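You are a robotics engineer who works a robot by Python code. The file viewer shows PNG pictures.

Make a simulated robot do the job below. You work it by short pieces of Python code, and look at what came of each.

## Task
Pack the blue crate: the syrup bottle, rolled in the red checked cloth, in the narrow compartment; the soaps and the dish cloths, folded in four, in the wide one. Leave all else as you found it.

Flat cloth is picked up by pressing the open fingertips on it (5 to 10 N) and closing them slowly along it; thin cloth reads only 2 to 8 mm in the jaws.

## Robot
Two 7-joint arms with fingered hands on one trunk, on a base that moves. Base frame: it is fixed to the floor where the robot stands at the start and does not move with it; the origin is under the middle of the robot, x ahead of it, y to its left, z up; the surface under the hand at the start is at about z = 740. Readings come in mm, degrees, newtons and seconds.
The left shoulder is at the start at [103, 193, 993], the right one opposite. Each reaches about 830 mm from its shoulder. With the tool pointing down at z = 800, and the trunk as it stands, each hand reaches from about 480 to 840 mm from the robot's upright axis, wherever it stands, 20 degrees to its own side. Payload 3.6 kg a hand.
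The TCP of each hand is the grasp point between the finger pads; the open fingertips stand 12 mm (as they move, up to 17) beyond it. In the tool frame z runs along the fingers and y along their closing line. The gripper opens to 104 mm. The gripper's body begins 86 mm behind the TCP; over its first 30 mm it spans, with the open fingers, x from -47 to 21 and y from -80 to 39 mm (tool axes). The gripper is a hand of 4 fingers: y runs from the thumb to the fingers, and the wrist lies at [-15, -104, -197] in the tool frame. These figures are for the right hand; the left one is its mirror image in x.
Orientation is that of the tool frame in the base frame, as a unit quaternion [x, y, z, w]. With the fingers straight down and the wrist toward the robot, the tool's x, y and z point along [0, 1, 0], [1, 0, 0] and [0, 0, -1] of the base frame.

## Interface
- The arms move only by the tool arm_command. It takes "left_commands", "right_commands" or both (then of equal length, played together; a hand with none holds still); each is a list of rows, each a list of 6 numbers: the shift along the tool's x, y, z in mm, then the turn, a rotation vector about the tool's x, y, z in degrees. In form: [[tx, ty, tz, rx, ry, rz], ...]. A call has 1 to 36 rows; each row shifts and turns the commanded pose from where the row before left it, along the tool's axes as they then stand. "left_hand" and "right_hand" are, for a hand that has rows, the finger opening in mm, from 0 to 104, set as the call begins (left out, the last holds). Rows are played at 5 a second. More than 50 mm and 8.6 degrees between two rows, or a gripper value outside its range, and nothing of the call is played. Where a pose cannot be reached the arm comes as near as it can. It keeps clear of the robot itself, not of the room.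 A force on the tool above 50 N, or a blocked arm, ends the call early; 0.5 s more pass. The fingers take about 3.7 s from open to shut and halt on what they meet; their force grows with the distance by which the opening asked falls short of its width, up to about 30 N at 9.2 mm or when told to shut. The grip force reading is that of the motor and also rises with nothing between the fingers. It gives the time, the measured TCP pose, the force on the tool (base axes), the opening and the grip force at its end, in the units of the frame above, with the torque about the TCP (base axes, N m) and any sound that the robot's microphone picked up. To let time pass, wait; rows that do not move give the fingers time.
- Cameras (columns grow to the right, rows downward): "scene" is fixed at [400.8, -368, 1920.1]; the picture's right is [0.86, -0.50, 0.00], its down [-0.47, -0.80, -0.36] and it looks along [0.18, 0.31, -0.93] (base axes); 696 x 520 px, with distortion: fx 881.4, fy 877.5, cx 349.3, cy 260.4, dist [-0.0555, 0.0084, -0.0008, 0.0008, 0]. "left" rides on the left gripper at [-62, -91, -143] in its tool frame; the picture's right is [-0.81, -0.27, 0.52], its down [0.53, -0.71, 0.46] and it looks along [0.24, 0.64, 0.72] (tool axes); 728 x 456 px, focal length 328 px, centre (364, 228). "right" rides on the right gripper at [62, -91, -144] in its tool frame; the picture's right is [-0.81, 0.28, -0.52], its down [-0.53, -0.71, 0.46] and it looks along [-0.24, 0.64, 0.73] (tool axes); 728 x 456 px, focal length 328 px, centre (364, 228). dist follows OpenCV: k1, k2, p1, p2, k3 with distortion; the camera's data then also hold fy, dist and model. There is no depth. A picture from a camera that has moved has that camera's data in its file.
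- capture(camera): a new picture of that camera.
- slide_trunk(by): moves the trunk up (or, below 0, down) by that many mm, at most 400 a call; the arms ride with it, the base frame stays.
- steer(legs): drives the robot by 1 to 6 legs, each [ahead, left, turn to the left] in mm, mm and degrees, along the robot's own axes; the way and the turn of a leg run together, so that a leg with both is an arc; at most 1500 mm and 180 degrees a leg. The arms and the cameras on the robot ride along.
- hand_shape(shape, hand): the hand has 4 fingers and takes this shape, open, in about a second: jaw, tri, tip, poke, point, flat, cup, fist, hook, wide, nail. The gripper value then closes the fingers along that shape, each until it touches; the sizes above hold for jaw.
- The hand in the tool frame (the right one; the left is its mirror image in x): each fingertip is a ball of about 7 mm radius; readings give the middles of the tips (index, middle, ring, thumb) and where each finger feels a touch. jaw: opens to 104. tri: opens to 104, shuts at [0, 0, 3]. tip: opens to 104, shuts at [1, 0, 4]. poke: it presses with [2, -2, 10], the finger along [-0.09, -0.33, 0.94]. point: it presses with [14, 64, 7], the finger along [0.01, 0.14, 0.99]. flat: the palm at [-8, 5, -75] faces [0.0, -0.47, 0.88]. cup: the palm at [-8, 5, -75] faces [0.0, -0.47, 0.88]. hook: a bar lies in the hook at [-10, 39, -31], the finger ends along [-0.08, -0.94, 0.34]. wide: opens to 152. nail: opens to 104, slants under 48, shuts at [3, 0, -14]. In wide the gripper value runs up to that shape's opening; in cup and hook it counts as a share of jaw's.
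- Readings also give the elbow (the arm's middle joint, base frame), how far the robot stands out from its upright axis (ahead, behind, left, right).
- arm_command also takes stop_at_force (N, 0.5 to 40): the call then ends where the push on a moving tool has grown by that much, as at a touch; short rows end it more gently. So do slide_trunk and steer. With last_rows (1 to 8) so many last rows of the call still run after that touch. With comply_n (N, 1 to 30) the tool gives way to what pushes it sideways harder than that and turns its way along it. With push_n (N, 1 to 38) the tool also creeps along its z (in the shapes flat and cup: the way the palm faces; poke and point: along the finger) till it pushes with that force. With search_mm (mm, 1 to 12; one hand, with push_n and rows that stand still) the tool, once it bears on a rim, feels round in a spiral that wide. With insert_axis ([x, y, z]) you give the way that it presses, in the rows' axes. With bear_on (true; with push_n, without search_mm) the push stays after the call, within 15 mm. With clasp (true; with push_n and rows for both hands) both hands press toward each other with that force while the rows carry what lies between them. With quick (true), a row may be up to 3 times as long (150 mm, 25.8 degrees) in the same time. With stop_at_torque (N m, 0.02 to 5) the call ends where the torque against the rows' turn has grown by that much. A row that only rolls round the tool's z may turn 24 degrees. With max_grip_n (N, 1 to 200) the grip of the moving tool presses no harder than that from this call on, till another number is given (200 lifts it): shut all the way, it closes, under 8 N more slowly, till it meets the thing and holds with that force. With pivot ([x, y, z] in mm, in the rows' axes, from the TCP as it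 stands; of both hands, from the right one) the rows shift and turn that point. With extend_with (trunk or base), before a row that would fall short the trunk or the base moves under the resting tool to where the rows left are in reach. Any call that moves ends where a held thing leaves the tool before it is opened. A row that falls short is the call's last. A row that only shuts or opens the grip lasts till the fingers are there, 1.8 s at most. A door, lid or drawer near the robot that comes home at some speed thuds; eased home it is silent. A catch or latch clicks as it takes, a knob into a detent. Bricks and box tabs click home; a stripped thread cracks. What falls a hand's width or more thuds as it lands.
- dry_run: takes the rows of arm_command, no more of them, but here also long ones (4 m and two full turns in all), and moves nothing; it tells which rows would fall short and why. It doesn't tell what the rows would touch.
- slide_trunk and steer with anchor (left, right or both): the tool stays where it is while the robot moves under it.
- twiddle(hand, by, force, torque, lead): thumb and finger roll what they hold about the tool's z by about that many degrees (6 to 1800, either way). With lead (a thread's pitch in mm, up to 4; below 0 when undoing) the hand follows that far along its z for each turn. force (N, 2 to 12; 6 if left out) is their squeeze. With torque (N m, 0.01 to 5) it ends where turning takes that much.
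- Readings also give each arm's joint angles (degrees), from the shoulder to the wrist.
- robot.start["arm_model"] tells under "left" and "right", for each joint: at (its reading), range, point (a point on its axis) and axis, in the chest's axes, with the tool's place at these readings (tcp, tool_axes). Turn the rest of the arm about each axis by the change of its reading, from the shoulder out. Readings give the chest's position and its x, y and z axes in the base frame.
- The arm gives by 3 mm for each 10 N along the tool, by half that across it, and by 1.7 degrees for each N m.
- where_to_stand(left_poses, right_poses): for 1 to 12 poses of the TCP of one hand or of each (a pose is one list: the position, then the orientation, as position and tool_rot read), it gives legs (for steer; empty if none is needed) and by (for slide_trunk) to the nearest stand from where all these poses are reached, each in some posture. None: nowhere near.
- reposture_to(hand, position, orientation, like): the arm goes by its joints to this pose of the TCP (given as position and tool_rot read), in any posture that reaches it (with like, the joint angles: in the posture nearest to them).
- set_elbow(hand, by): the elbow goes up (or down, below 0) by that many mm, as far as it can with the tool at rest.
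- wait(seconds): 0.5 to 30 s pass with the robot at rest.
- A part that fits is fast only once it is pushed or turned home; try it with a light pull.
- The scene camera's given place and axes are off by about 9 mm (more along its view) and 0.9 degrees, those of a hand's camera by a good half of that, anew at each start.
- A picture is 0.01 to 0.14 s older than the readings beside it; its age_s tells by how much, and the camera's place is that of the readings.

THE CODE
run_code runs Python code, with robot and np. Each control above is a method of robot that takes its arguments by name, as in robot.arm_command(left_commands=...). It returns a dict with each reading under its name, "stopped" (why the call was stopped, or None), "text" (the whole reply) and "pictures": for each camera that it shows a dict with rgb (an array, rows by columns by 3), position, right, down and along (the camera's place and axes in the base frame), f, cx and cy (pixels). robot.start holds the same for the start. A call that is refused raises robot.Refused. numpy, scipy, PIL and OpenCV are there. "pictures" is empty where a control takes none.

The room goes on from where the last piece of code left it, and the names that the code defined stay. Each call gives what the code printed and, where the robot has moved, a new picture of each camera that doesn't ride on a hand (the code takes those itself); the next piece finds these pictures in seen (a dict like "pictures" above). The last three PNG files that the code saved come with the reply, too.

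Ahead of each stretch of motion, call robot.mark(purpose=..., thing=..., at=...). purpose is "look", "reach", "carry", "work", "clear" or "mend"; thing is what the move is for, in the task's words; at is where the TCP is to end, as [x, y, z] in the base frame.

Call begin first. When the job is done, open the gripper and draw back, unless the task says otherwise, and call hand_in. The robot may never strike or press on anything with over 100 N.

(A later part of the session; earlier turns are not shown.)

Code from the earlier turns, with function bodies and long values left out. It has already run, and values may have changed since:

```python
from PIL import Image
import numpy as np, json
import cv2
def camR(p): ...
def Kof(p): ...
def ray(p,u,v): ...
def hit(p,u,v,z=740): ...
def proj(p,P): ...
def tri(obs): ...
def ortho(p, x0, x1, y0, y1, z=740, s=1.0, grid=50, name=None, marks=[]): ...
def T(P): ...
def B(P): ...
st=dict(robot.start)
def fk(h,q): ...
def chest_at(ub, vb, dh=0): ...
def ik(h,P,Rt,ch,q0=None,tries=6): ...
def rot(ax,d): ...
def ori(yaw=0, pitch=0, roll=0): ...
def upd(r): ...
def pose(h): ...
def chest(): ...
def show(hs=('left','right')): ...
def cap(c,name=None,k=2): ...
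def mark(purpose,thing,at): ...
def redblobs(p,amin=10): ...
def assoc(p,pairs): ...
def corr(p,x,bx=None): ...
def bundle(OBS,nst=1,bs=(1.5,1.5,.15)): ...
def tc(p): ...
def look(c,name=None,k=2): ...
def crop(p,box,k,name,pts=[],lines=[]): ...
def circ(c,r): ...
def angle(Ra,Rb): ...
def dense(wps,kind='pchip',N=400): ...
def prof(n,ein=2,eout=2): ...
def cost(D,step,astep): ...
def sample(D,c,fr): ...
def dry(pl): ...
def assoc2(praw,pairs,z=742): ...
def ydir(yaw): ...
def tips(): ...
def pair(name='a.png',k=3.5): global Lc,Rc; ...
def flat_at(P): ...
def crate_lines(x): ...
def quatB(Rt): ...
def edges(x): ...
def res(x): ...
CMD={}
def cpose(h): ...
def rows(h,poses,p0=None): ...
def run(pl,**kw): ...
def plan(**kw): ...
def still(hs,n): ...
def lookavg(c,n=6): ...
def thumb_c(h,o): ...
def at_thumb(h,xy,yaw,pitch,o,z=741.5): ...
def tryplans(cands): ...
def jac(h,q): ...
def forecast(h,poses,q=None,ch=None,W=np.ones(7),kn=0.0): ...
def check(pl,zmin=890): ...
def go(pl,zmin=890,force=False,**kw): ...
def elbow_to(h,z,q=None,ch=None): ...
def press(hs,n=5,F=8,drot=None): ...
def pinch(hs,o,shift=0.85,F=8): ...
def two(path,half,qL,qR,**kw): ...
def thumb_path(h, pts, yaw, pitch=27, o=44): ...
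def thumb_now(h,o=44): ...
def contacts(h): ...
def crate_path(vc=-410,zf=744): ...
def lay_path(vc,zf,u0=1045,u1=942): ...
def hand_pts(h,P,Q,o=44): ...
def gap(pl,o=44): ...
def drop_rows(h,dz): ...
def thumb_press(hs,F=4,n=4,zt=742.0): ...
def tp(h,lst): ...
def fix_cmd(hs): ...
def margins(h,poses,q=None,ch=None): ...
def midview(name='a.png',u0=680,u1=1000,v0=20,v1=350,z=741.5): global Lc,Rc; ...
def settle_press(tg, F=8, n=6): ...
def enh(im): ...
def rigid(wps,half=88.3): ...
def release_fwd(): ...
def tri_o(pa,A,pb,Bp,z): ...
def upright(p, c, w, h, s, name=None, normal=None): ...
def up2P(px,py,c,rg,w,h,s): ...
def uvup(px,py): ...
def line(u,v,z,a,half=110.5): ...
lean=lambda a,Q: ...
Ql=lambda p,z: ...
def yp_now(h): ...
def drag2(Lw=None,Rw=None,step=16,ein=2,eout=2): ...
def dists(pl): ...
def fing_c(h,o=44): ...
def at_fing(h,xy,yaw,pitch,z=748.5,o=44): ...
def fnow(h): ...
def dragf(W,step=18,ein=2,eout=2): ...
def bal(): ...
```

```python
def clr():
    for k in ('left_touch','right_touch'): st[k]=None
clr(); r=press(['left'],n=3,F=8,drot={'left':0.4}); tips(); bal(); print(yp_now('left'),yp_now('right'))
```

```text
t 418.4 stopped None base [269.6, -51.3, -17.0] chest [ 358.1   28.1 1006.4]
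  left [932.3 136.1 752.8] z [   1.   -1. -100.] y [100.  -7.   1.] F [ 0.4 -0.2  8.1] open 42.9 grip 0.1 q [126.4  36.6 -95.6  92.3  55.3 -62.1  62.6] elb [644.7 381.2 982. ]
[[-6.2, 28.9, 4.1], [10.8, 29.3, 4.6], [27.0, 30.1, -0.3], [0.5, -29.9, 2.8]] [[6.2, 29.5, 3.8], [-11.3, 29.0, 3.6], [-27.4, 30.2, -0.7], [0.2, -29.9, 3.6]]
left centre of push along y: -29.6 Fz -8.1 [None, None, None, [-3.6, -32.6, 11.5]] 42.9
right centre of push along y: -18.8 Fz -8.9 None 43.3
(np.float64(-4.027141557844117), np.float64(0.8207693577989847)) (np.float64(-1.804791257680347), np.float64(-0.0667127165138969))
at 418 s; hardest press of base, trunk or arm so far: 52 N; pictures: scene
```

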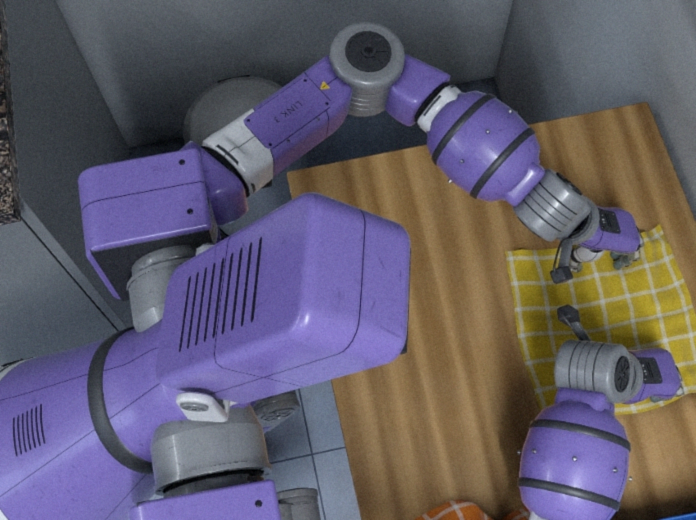

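```python
def pinch(hs,o,shift=0.0,F=8,drot=None):
    n=int(np.ceil(o/5.6)); d=o/2*shift/n
    a={}
    for h in hs:
        rw=[[0,d,0,0,0,0] for i in range(n)]+[[0]*6 for i in range(3)]
        rw[0][3]=(drot or {}).get(h,0); a[h+'_commands']=rw; a[h+'_hand']=0
    r=upd(robot.arm_command(**a,push_n=F,max_grip_n=200)); [CMD.pop(h,None) for h in hs]; show(hs); tips(); return r
pinch(['left','right'],44,F=8,drot={'left':0.4})
S=lookavg('scene',2);Lc=lookavg('left',2);Rc=lookavg('right',2)
Image.fromarray(np.hstack([Lc['rgb'],Rc['rgb']])).save('c.png')
ortho(S,750,1100,-150,230,z=742,s=2.5,name='b.png'); midview('a.png',780,1110,-120,210)
```

```text
t 421.1 stopped None base [269.6, -51.3, -17.0] chest [ 358.    28.1 1006.4]
  left [931.8 135.9 752.5] z [   1.   -1. -100.] y [100.  -7.   1.] F [-1.4 -0.2  7.4] open 0.0 grip 29.7 q [126.2  36.6 -95.4  92.3  55.5 -62.1  62.4] elb [644.4 382.1 982. ]
  right [916.5 -41.5 753.1] z [   0.    0. -100.] y [100.  -3.   0.] F [0.  0.  9.2] open 0.0 grip 30.0 q [114.2  29.1 -78.5  93.2  44.6 -78.9  65.6] elb [ 652.2 -293.1  930. ]
[[-5.5, 1.9, 4.6], [7.2, 1.5, 3.2], [27.7, -0.1, -0.1], [2.2, -9.8, 2.3]] [[4.8, 1.9, 4.2], [-9.9, 0.0, 4.4], [-26.7, 0.2, -0.2], [0.5, -11.2, 4.1]]
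left mid [927.9 137.6 749.3]
right mid [911.3 -42.3 748.9]
at 421 s; hardest press of base, trunk or arm so far: 52 N; pictures: scene, c.png, b.png, a.png
```

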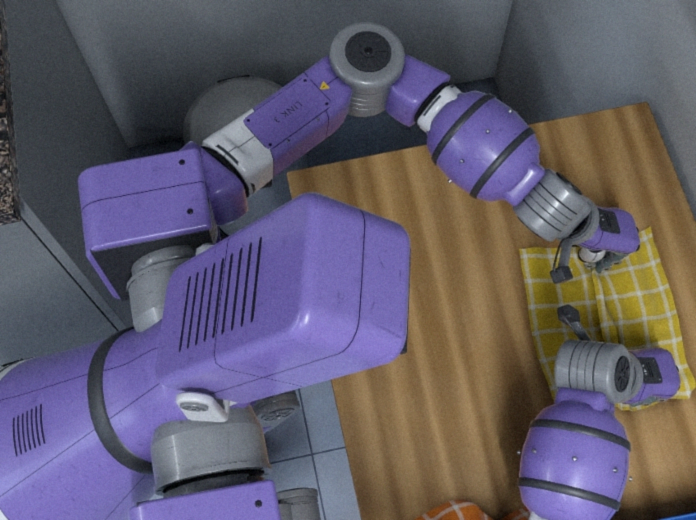

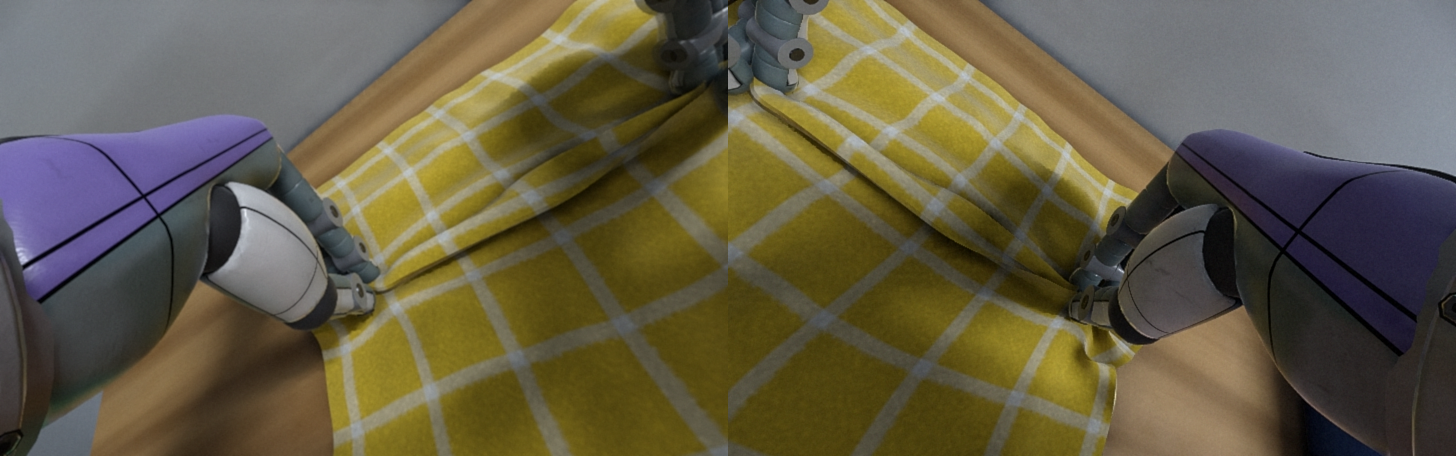

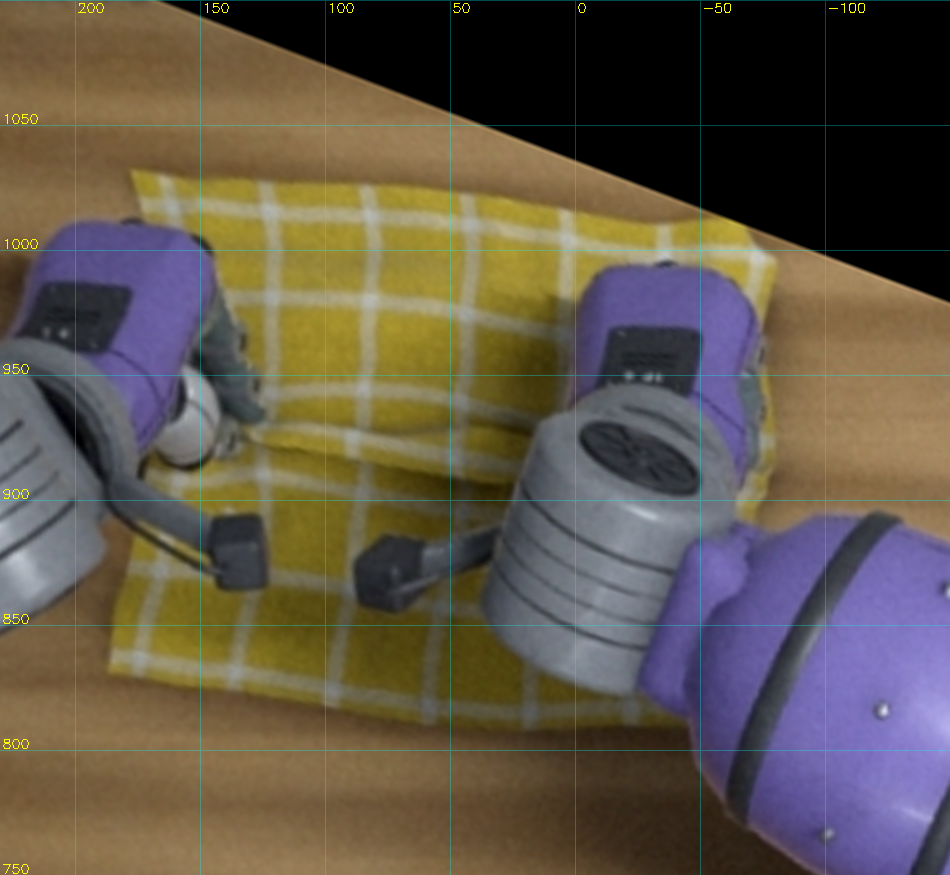

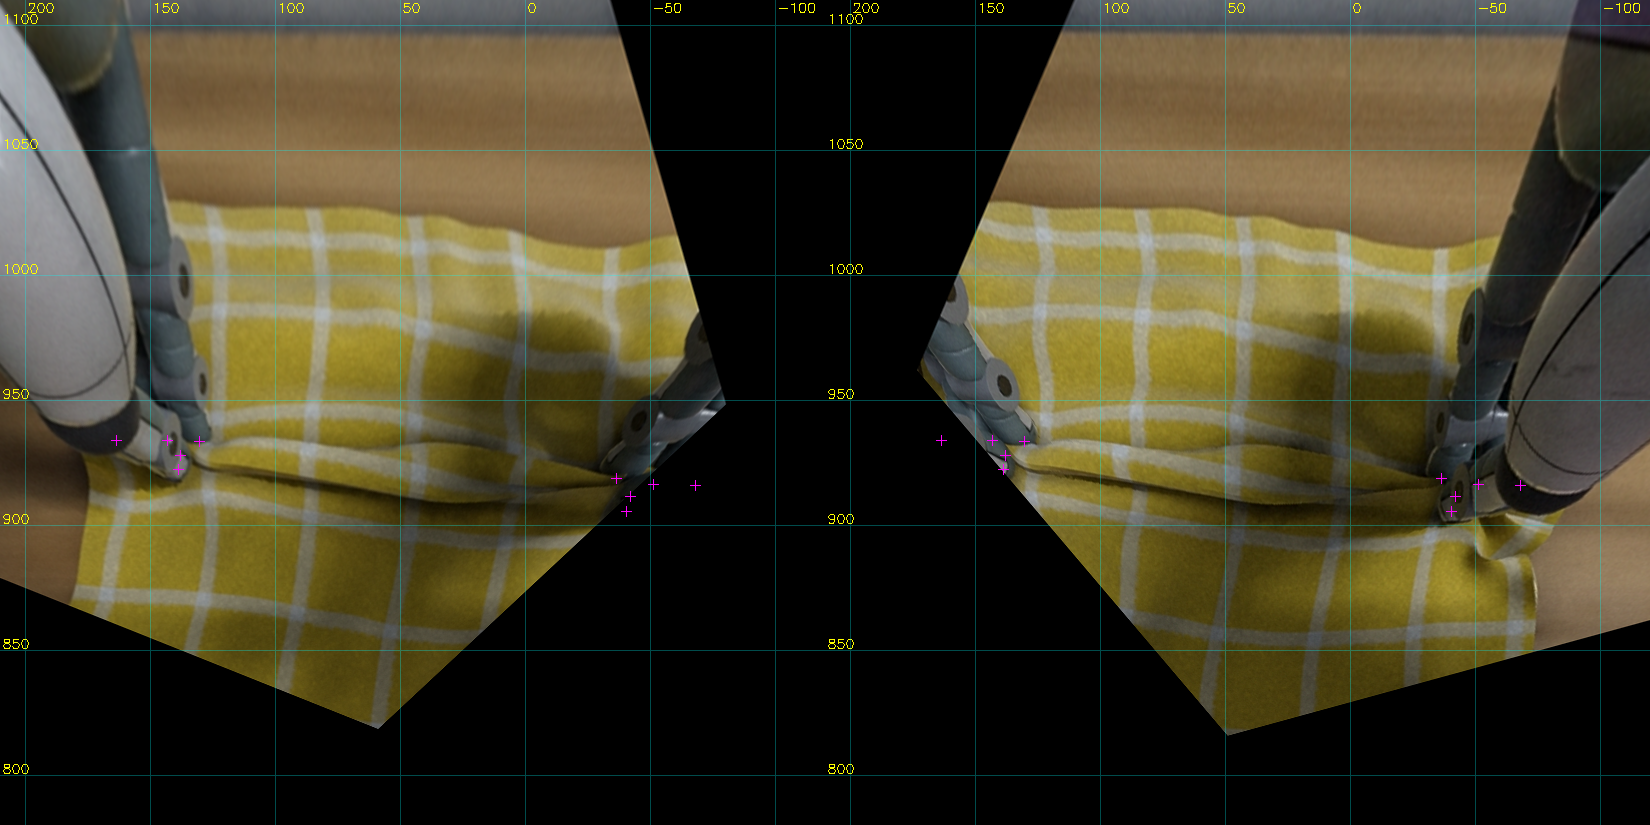

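```python
Image.fromarray(np.vstack([np.hstack([crop(Lc,(300,220,480,350),4,None),crop(Rc,(260,220,440,390-40),4,None)]),np.hstack([crop(Rc,(0,30,180,160),4,None),crop(Lc,(548,30,728,160),4,None)])])).save('a.png')
```

```text
at 421 s; hardest press of base, trunk or arm so far: 52 N; pictures: a.png
```

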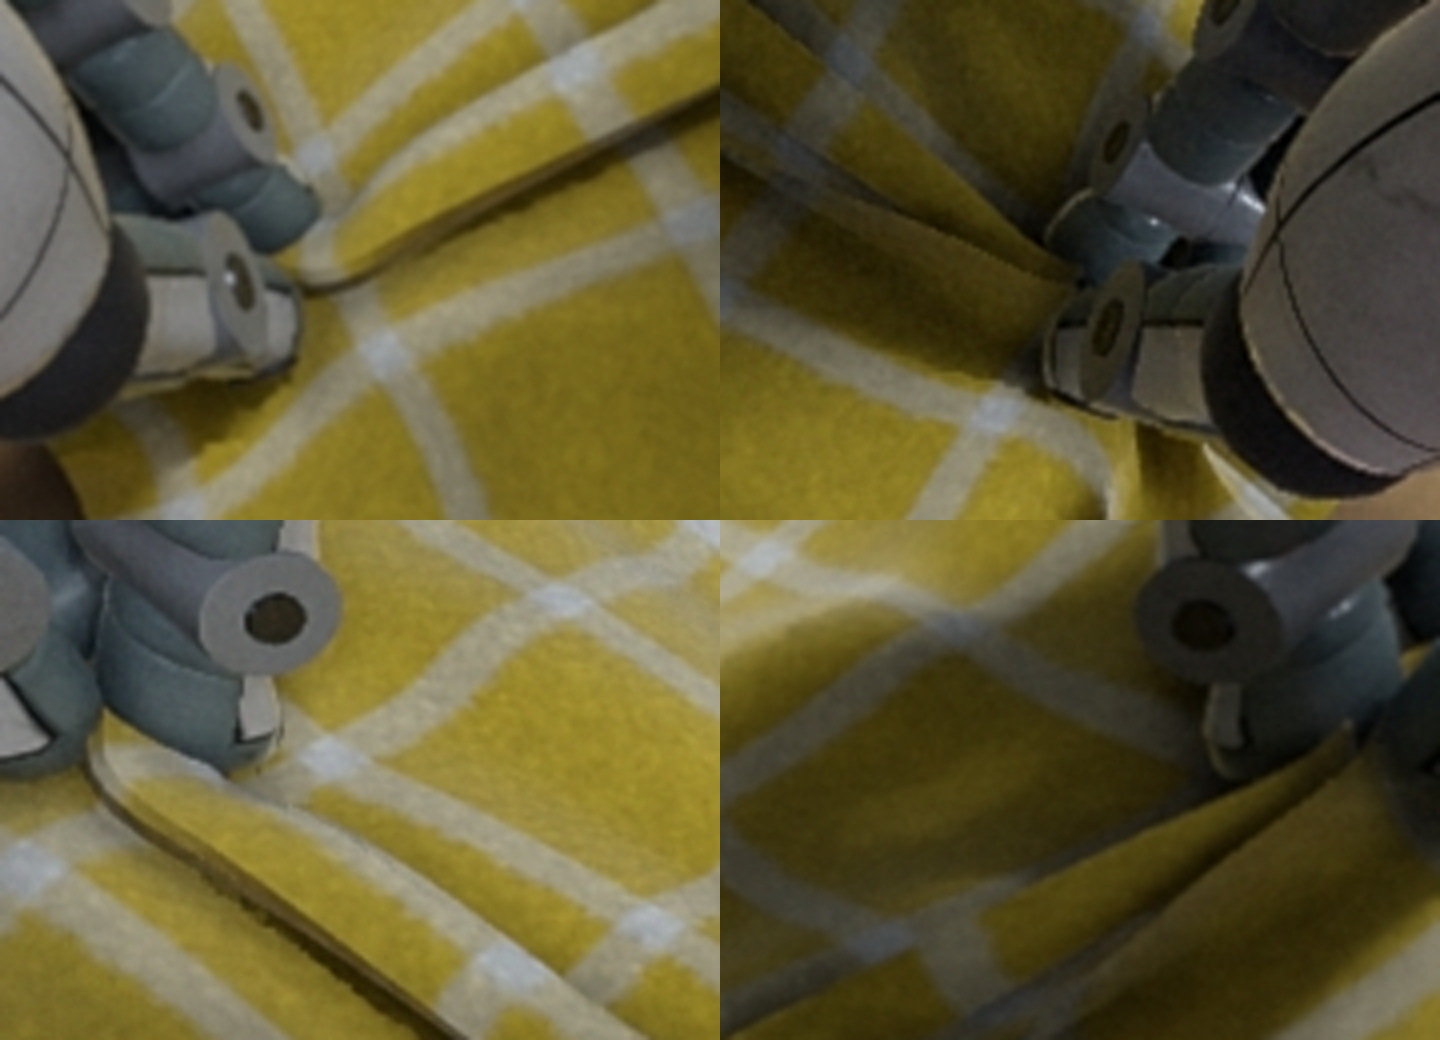

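```python
Lc=lookavg('left',5);Rc=lookavg('right',5)
def gridcrop(p,box,k):
    im=crop(p,box,k,None).astype(np.float32); im=np.clip(255*(im/255)**0.7,0,255).astype(np.uint8); im=np.ascontiguousarray(im)
    x0,y0,x1,y1=box
    for x in range((x0//20+1)*20,x1,20): cv2.putText(im,str(x),(int((x-x0+.5)*k)-12,12),0,0.4,(0,0,255),1); cv2.line(im,(int((x-x0+.5)*k),14),(int((x-x0+.5)*k),24),(0,0,255),1)
    for y in range((y0//20+1)*20,y1,20): cv2.putText(im,str(y),(0,int((y-y0+.5)*k)+4),0,0.4,(0,0,255),1); cv2.line(im,(28,int((y-y0+.5)*k)),(38,int((y-y0+.5)*k)),(0,0,255),1)
    return im
Image.fromarray(gridcrop(Lc,(420,70,728,280),5)).save('a.png'); Image.fromarray(gridcrop(Rc,(70,100,378,320),5)).save('b.png')
```

```text
at 421 s; hardest press of base, trunk or arm so far: 52 N; pictures: a.png, b.png
```

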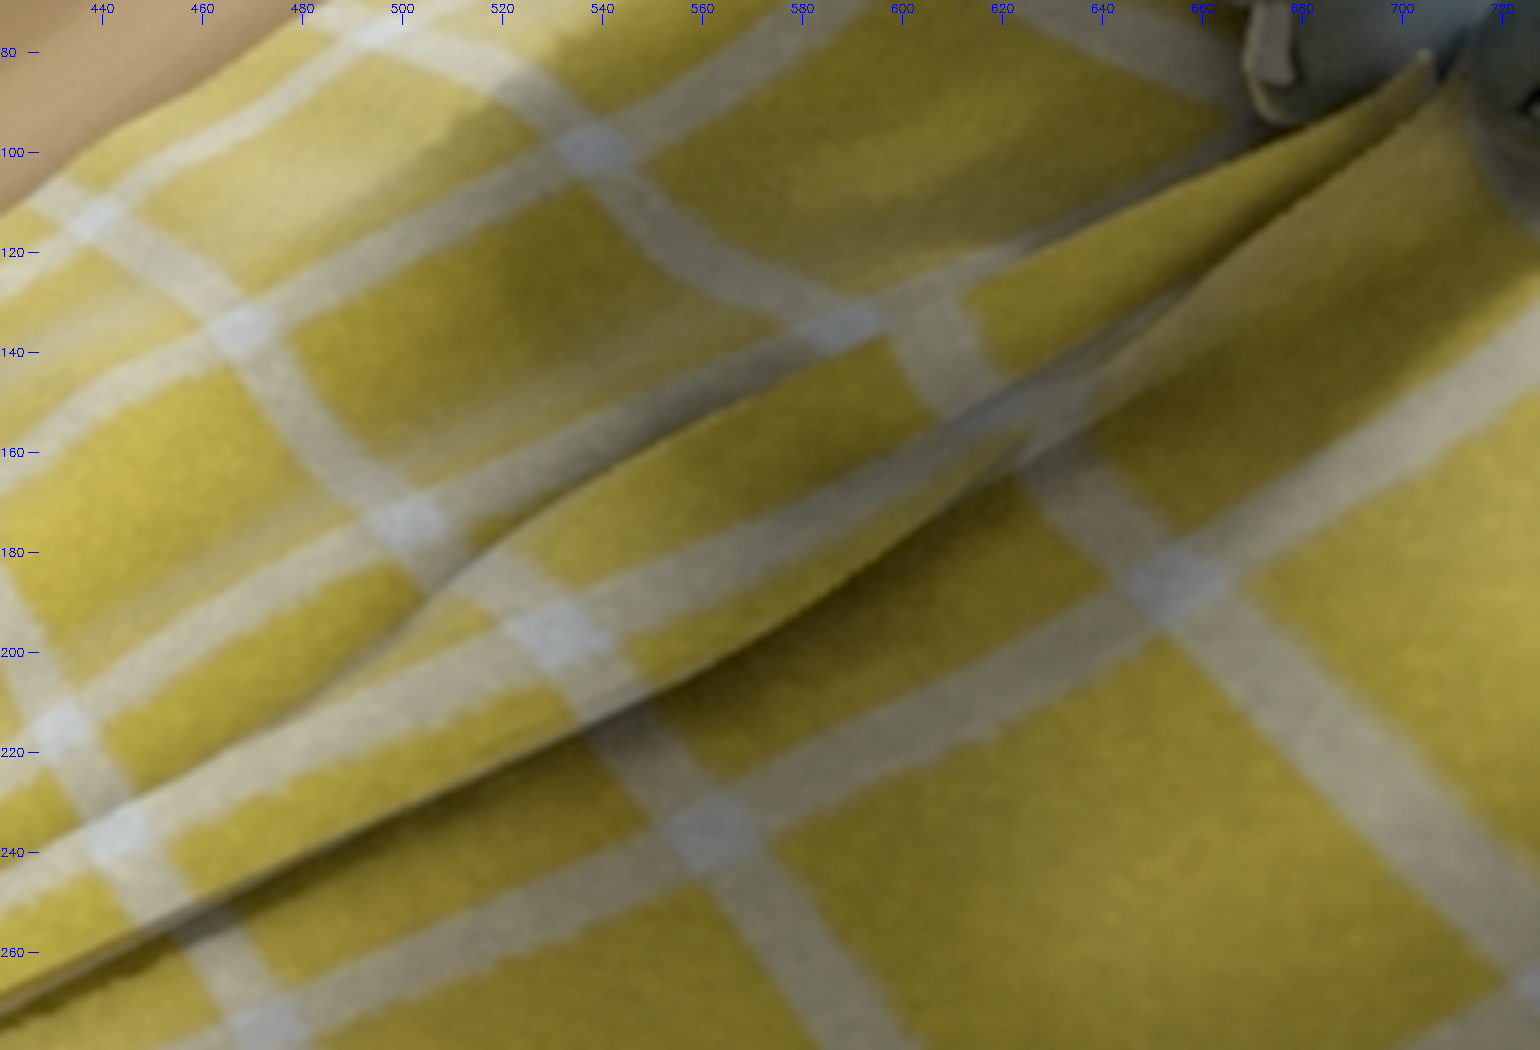

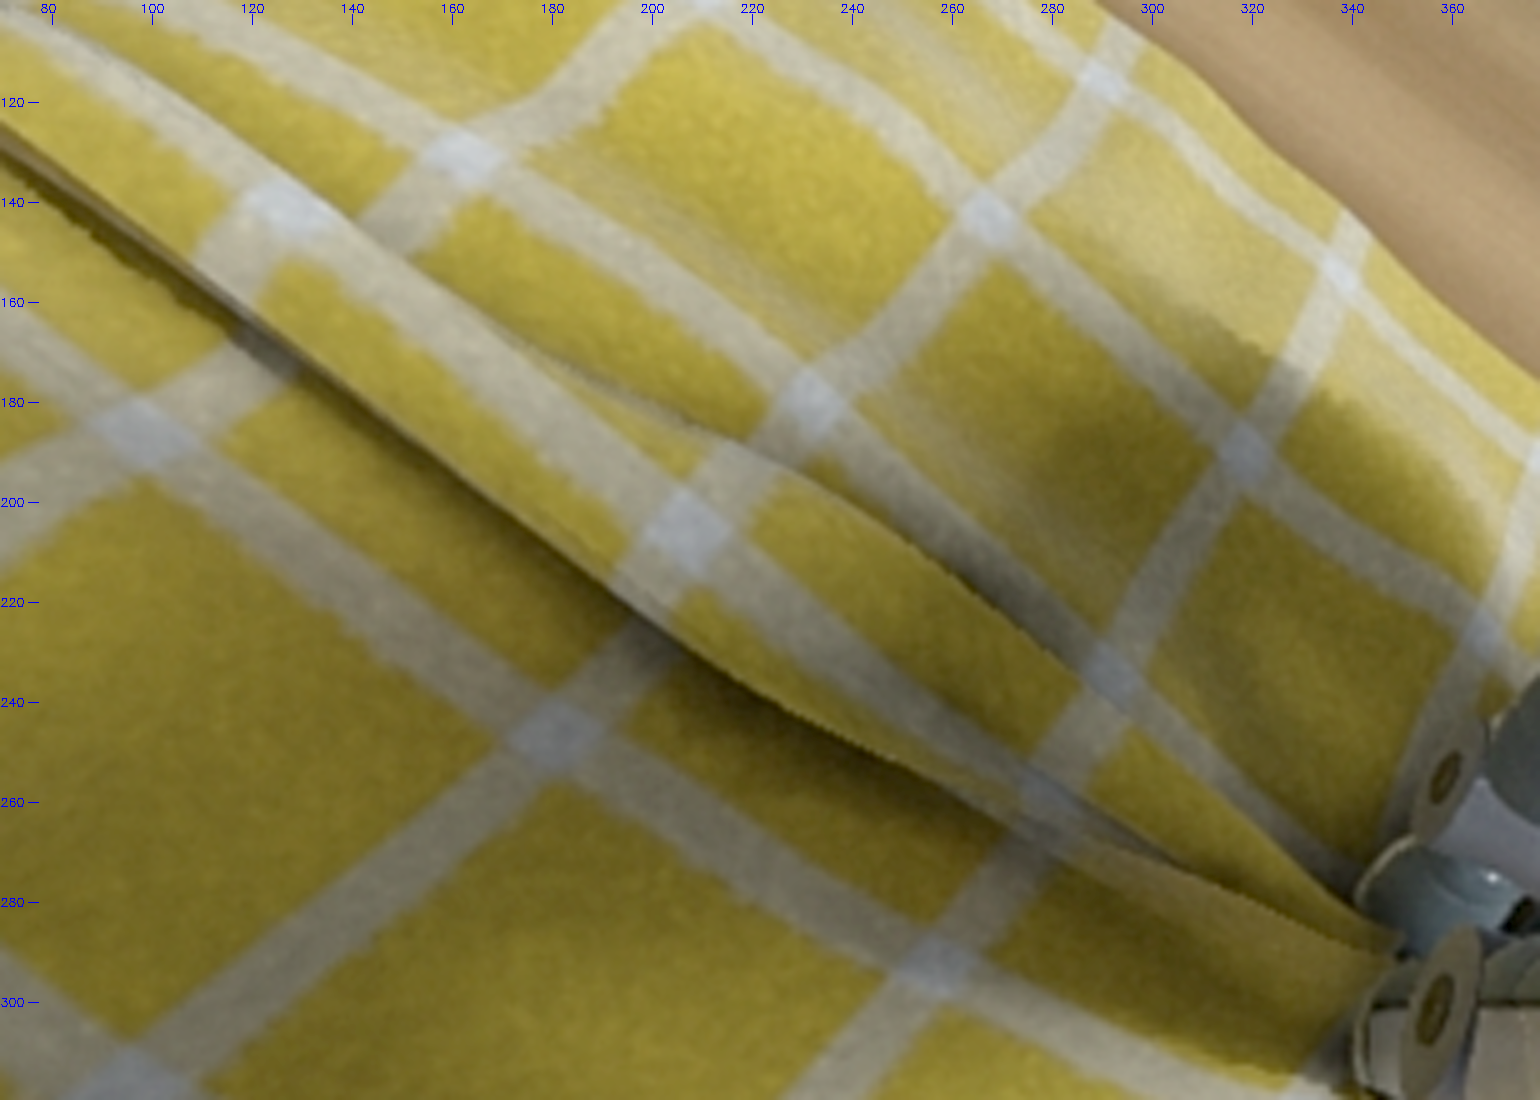

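```python
prs={'4th@v82':((443,238),(127,142)),'4th@v44':((531,196),(206,206)),'4th@v4':((619,152),(279,258)),'far crest@v4':((604,130),(292,237)),'near crest@v4':((630,157),(277,266)),'5th@v4':((654,187),(256,293)),'3rd@v44':((501,174),(231,181)),'5th@v44':((562,236),(181,247))}
for k,(a,b) in prs.items(): print(k,tri([(Lc,*a),(Rc,*b)]))
```

```text
4th@v82 (array([922.1,  86.9, 752.2]), [array([0.3, 0.3]), array([ 0.3, -0.3])])
4th@v44 (array([913.5,  45.6, 752.7]), [array([0.8, 0.9]), array([ 0.6, -0.9])])
4th@v4 (array([912.8,   4.9, 743.8]), [array([0.4, 0.4]), array([ 0.3, -0.4])])
far crest@v4 (array([921. ,   5.1, 752.7]), [array([-0.4, -0.4]), array([-0.2,  0.4])])
near crest@v4 (array([908.5,   3.9, 743.1]), [array([0.1, 0.1]), array([ 0.1, -0.1])])
5th@v4 (array([894. ,   6.2, 737.4]), [array([0.8, 0.7]), array([ 0.5, -0.8])])
3rd@v44 (array([938.4,  45. , 744.6]), [array([0.7, 0.9]), array([ 0.6, -0.9])])
5th@v44 (array([896.9,  45.3, 738.7]), [array([0.7, 0.7]), array([ 0.6, -0.8])])
at 421 s; hardest press of base, trunk or arm so far: 52 N; pictures: none, as the robot has not moved
```

```python
mark('mend','yellow dish cloth',[924,47,752])
a={h+'_commands':[[0]*6]*9 for h in ('left','right')}
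r=upd(robot.arm_command(**a,left_hand=46,right_hand=46,push_n=7)); CMD.clear(); show(); tips()
S=lookavg('scene',2)
ortho(S,750,1100,-150,230,z=742,s=2.5,name='b.png'); midview('a.png',780,1110,-120,210)
```

```text
t 424.6 stopped None base [269.6, -51.3, -17.0] chest [ 358.3   28.1 1006.4]
  left [932.7 136.3 752. ] z [   1.   -1. -100.] y [100.  -7.   1.] F [ 0.8 -0.1  6.2] open 27.7 grip 0.6 q [126.2  36.6 -95.5  92.3  55.2 -61.9  62.5] elb [644.4 382.1 981. ]
  right [916.5 -41.6 751.7] z [   0.   -0. -100.] y [100.  -3.   0.] F [-0.6  0.3  6.9] open 23.9 grip 0.2 q [114.1  29.2 -78.6  93.3  44.3 -78.8  65.7] elb [ 652.2 -293.1  929. ]
[[-6.2, 24.3, 4.5], [10.8, 20.4, 3.2], [28.0, 18.3, -0.9], [-0.5, -16.9, 1.8]] [[5.3, 17.5, 2.9], [-10.8, 18.4, 3.3], [-27.4, 15.3, -0.1], [0.2, -15.1, 2.1]]
left mid [935.5 137.  749.2]
right mid [917.9 -42.9 749.1]
at 425 s; hardest press of base, trunk or arm so far: 52 N; pictures: scene, b.png, a.png
```

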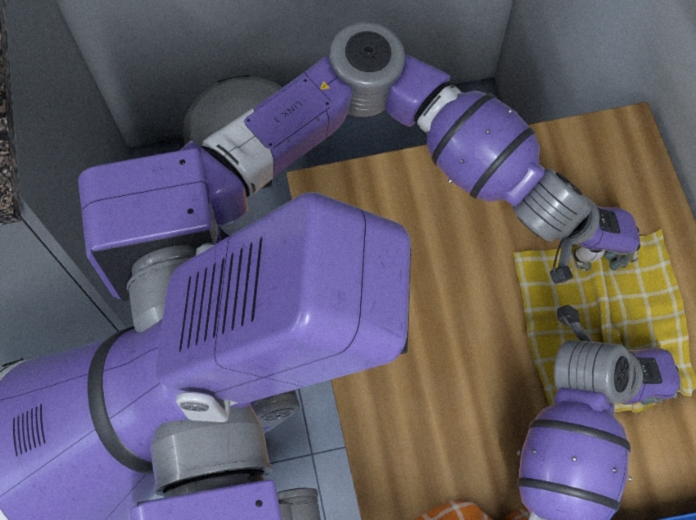

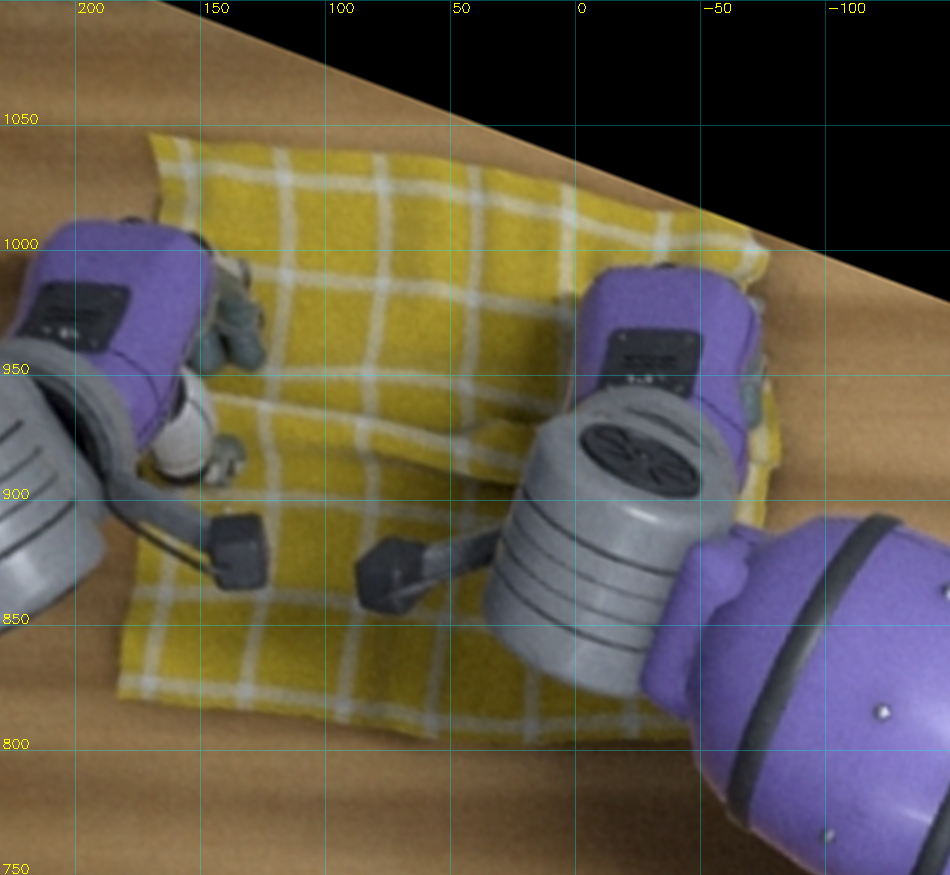

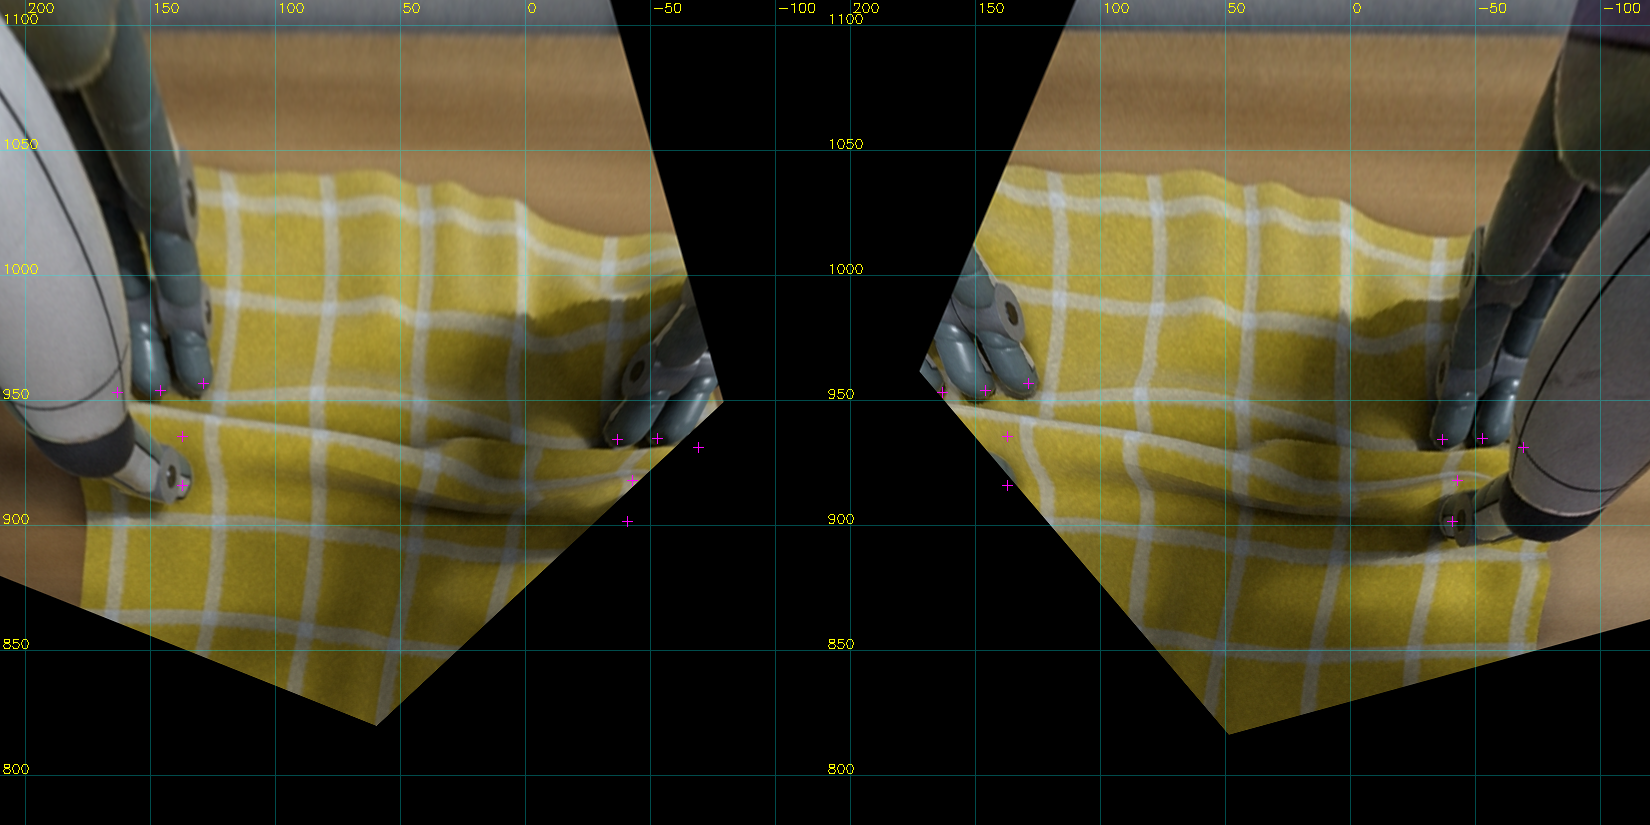

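```python
Lc=lookavg('left',5);Rc=lookavg('right',5); show(); tips()
Image.fromarray(gridcrop(Lc,(420,50,728,280),4)).save('a.png'); Image.fromarray(gridcrop(Rc,(110,140,460,380),4)).save('b.png')
```

```text
t 424.6 stopped None base [269.6, -51.3, -17.0] chest [ 358.3   28.1 1006.4]
  left [932.7 136.3 752. ] z [   1.   -1. -100.] y [100.  -7.   1.] F [ 0.8 -0.1  6.2] open 27.7 grip 0.6 q [126.2  36.6 -95.5  92.3  55.2 -61.9  62.5] elb [644.4 382.1 981. ]
  right [916.5 -41.6 751.7] z [   0.   -0. -100.] y [100.  -3.   0.] F [-0.6  0.3  6.9] open 23.9 grip 0.2 q [114.1  29.2 -78.6  93.3  44.3 -78.8  65.7] elb [ 652.2 -293.1  929. ]
[[-6.2, 24.3, 4.5], [10.8, 20.4, 3.2], [28.0, 18.3, -0.9], [-0.5, -16.9, 1.8]] [[5.3, 17.5, 2.9], [-10.8, 18.4, 3.3], [-27.4, 15.3, -0.1], [0.2, -15.1, 2.1]]
at 425 s; hardest press of base, trunk or arm so far: 52 N; pictures: a.png, b.png
```

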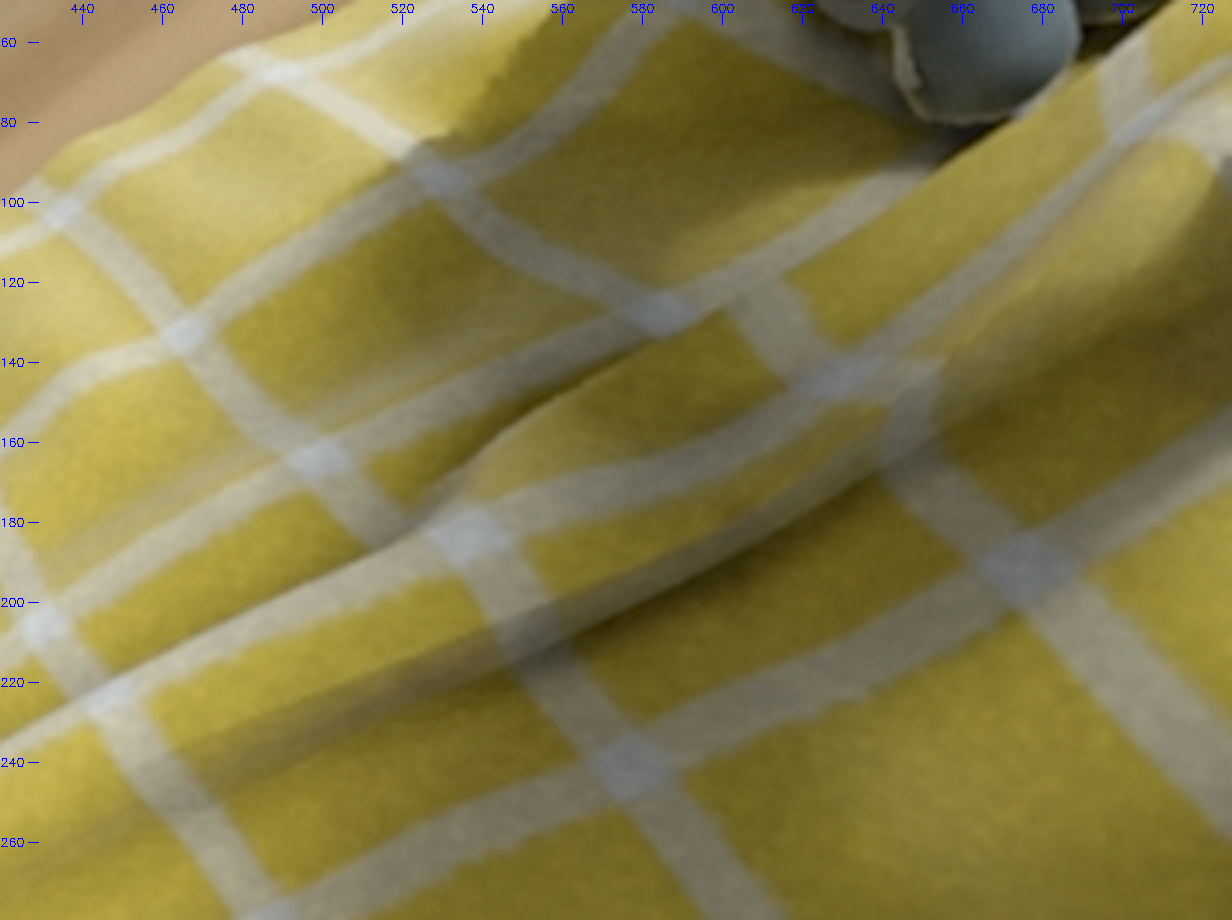

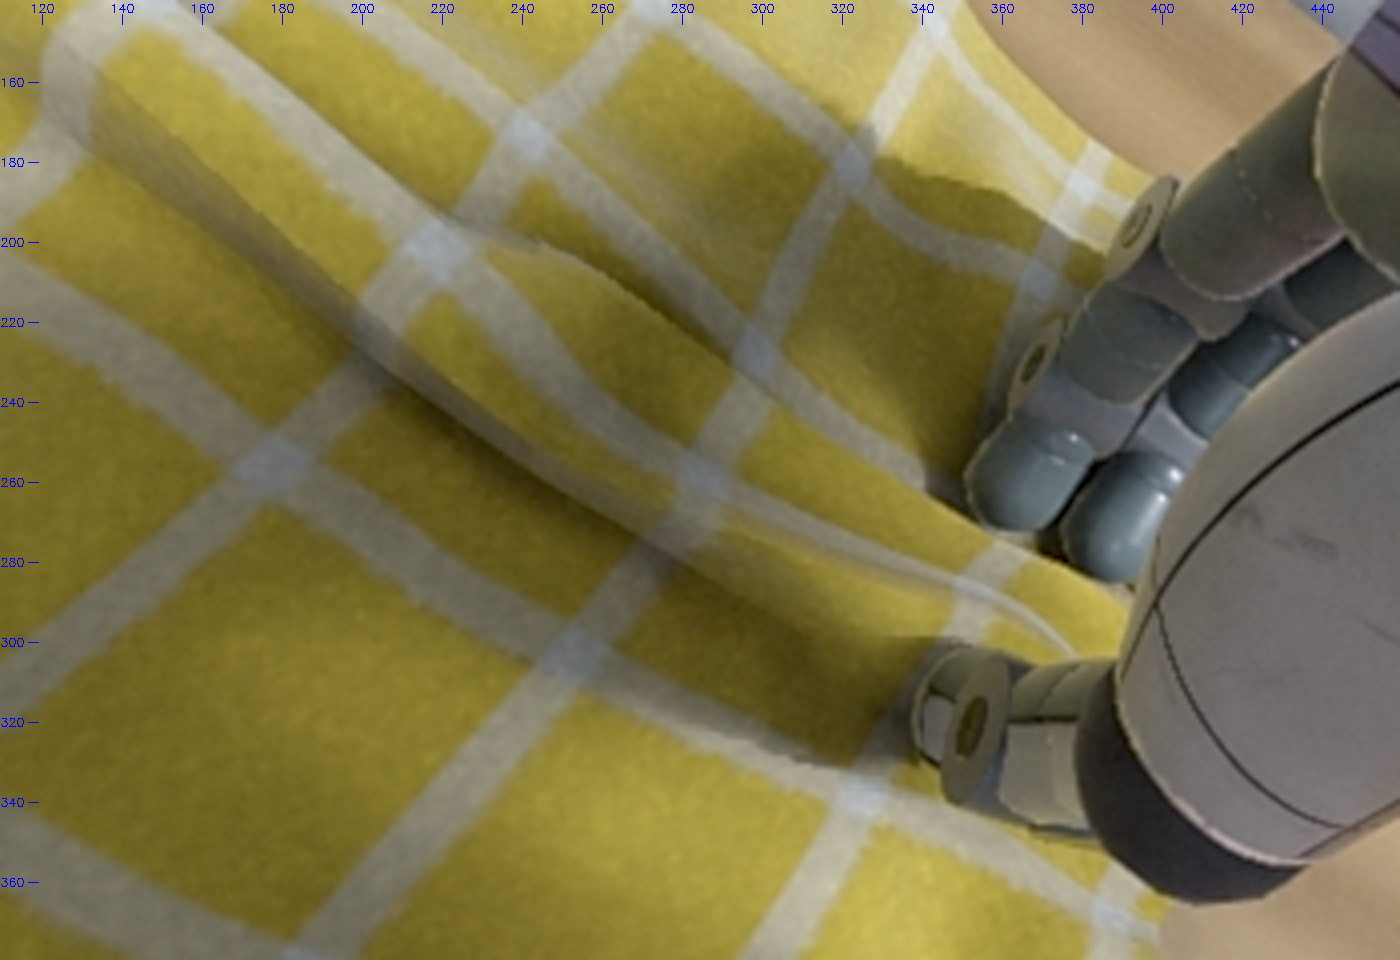

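```python
r=upd(robot.arm_command(right_commands=[[0]*6]*7,right_hand=50,push_n=2)); CMD.clear(); show(); tips()
Lc=lookavg('left',4);Rc=lookavg('right',4)
Image.fromarray(np.hstack([Lc['rgb'],Rc['rgb']])).save('c.png'); midview('a.png',780,1110,-120,210)
```

```text
t 427.1 stopped None base [269.6, -51.3, -17.0] chest [ 358.6   28.1 1006.3]
  left [932.9 136.3 752. ] z [   1.   -1. -100.] y [100.  -7.   1.] F [0.4 0.  6.7] open 27.7 grip 0.5 q [126.2  36.6 -95.5  92.3  55.3 -62.   62.5] elb [644.4 382.1 982. ]
  right [915.7 -41.8 752.5] z [  -0.   -0. -100.] y [100.  -3.  -0.] F [-0.4 -0.1  2. ] open 51.1 grip 0.0 q [114.1  29.2 -78.5  93.4  44.5 -79.2  65.7] elb [ 652.2 -293.1  930. ]
[[-5.7, 23.2, 4.5], [10.8, 20.4, 3.2], [28.0, 18.3, -0.9], [-0.5, -16.9, 1.8]] [[5.6, 33.8, 3.5], [-11.1, 31.9, 4.3], [-26.8, 33.0, 0.7], [0.2, -33.0, 2.4]]
left mid [935.5 137.1 749.2]
right mid [915.6 -43.1 749.4]
at 427 s; hardest press of base, trunk or arm so far: 52 N; pictures: scene, c.png, a.png
```

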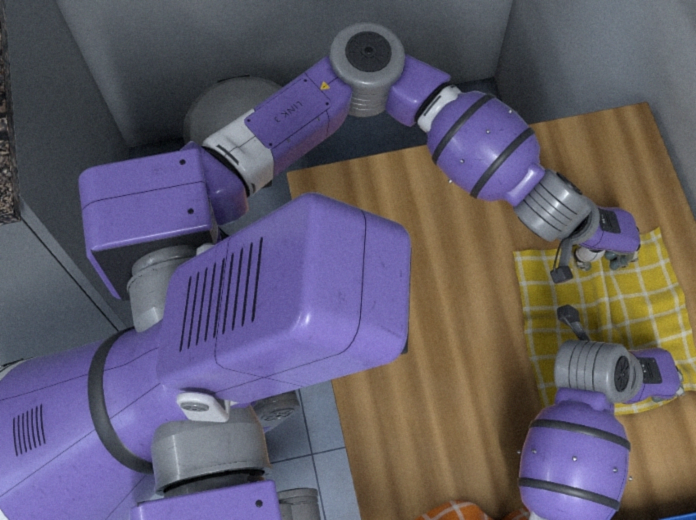

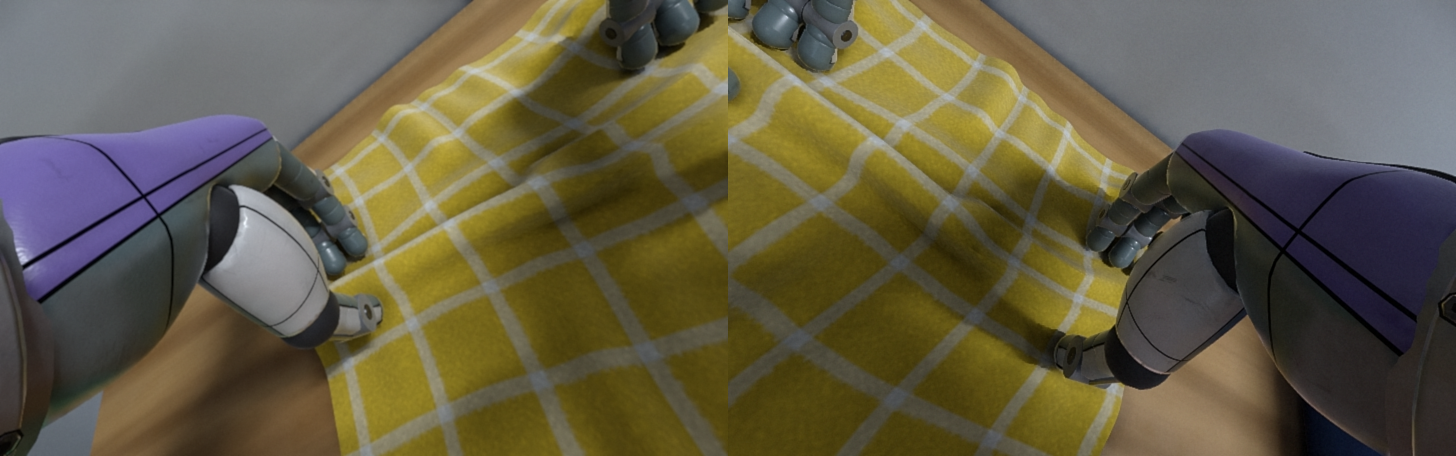

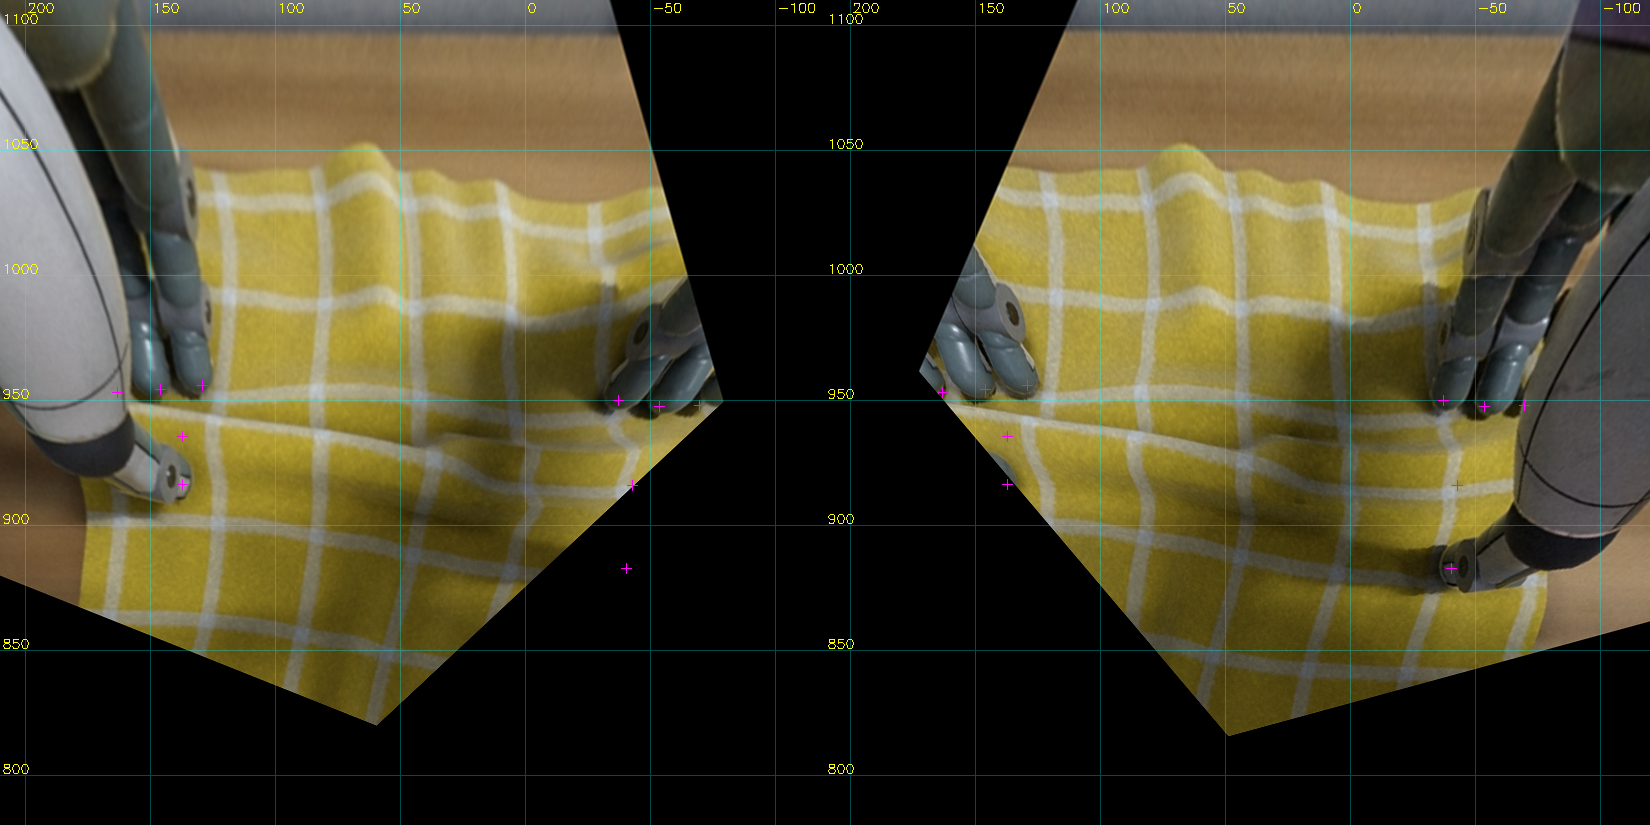

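```python
r=upd(robot.arm_command(right_commands=[[0]*6]*6,right_hand=72,push_n=3.5)); CMD.clear(); show(); tips()
Lc=lookavg('left',4);Rc=lookavg('right',4)
Image.fromarray(np.hstack([Lc['rgb'],Rc['rgb']])).save('c.png'); midview('a.png',780,1110,-120,210)
```

```text
t 429.2 stopped None base [269.6, -51.3, -17.0] chest [ 358.6   28.2 1006.3]
  left [932.9 136.3 752. ] z [   1.   -1. -100.] y [100.  -7.   1.] F [ 0.3 -0.   6.5] open 27.7 grip 0.4 q [126.2  36.6 -95.5  92.3  55.3 -62.   62.5] elb [644.4 382.1 982. ]
  right [915.9 -42.  752. ] z [  -0.   -0. -100.] y [100.  -3.  -0.] F [ 0.3 -0.   3. ] open 48.8 grip 1.4 q [114.1  29.2 -78.5  93.4  44.5 -79.2  65.7] elb [ 652.2 -293.1  929. ]
[[-5.7, 23.2, 4.5], [10.8, 20.4, 3.2], [28.0, 18.3, -0.9], [-0.5, -16.9, 1.8]] [[5.0, 29.2, 4.2], [-11.2, 36.0, 3.0], [-27.6, 27.8, 1.3], [-0.5, -28.6, 1.8]]
left mid [935.5 137.1 749.2]
right mid [917.8 -43.8 749.3]
at 429 s; hardest press of base, trunk or arm so far: 52 N; pictures: scene, c.png, a.png
```

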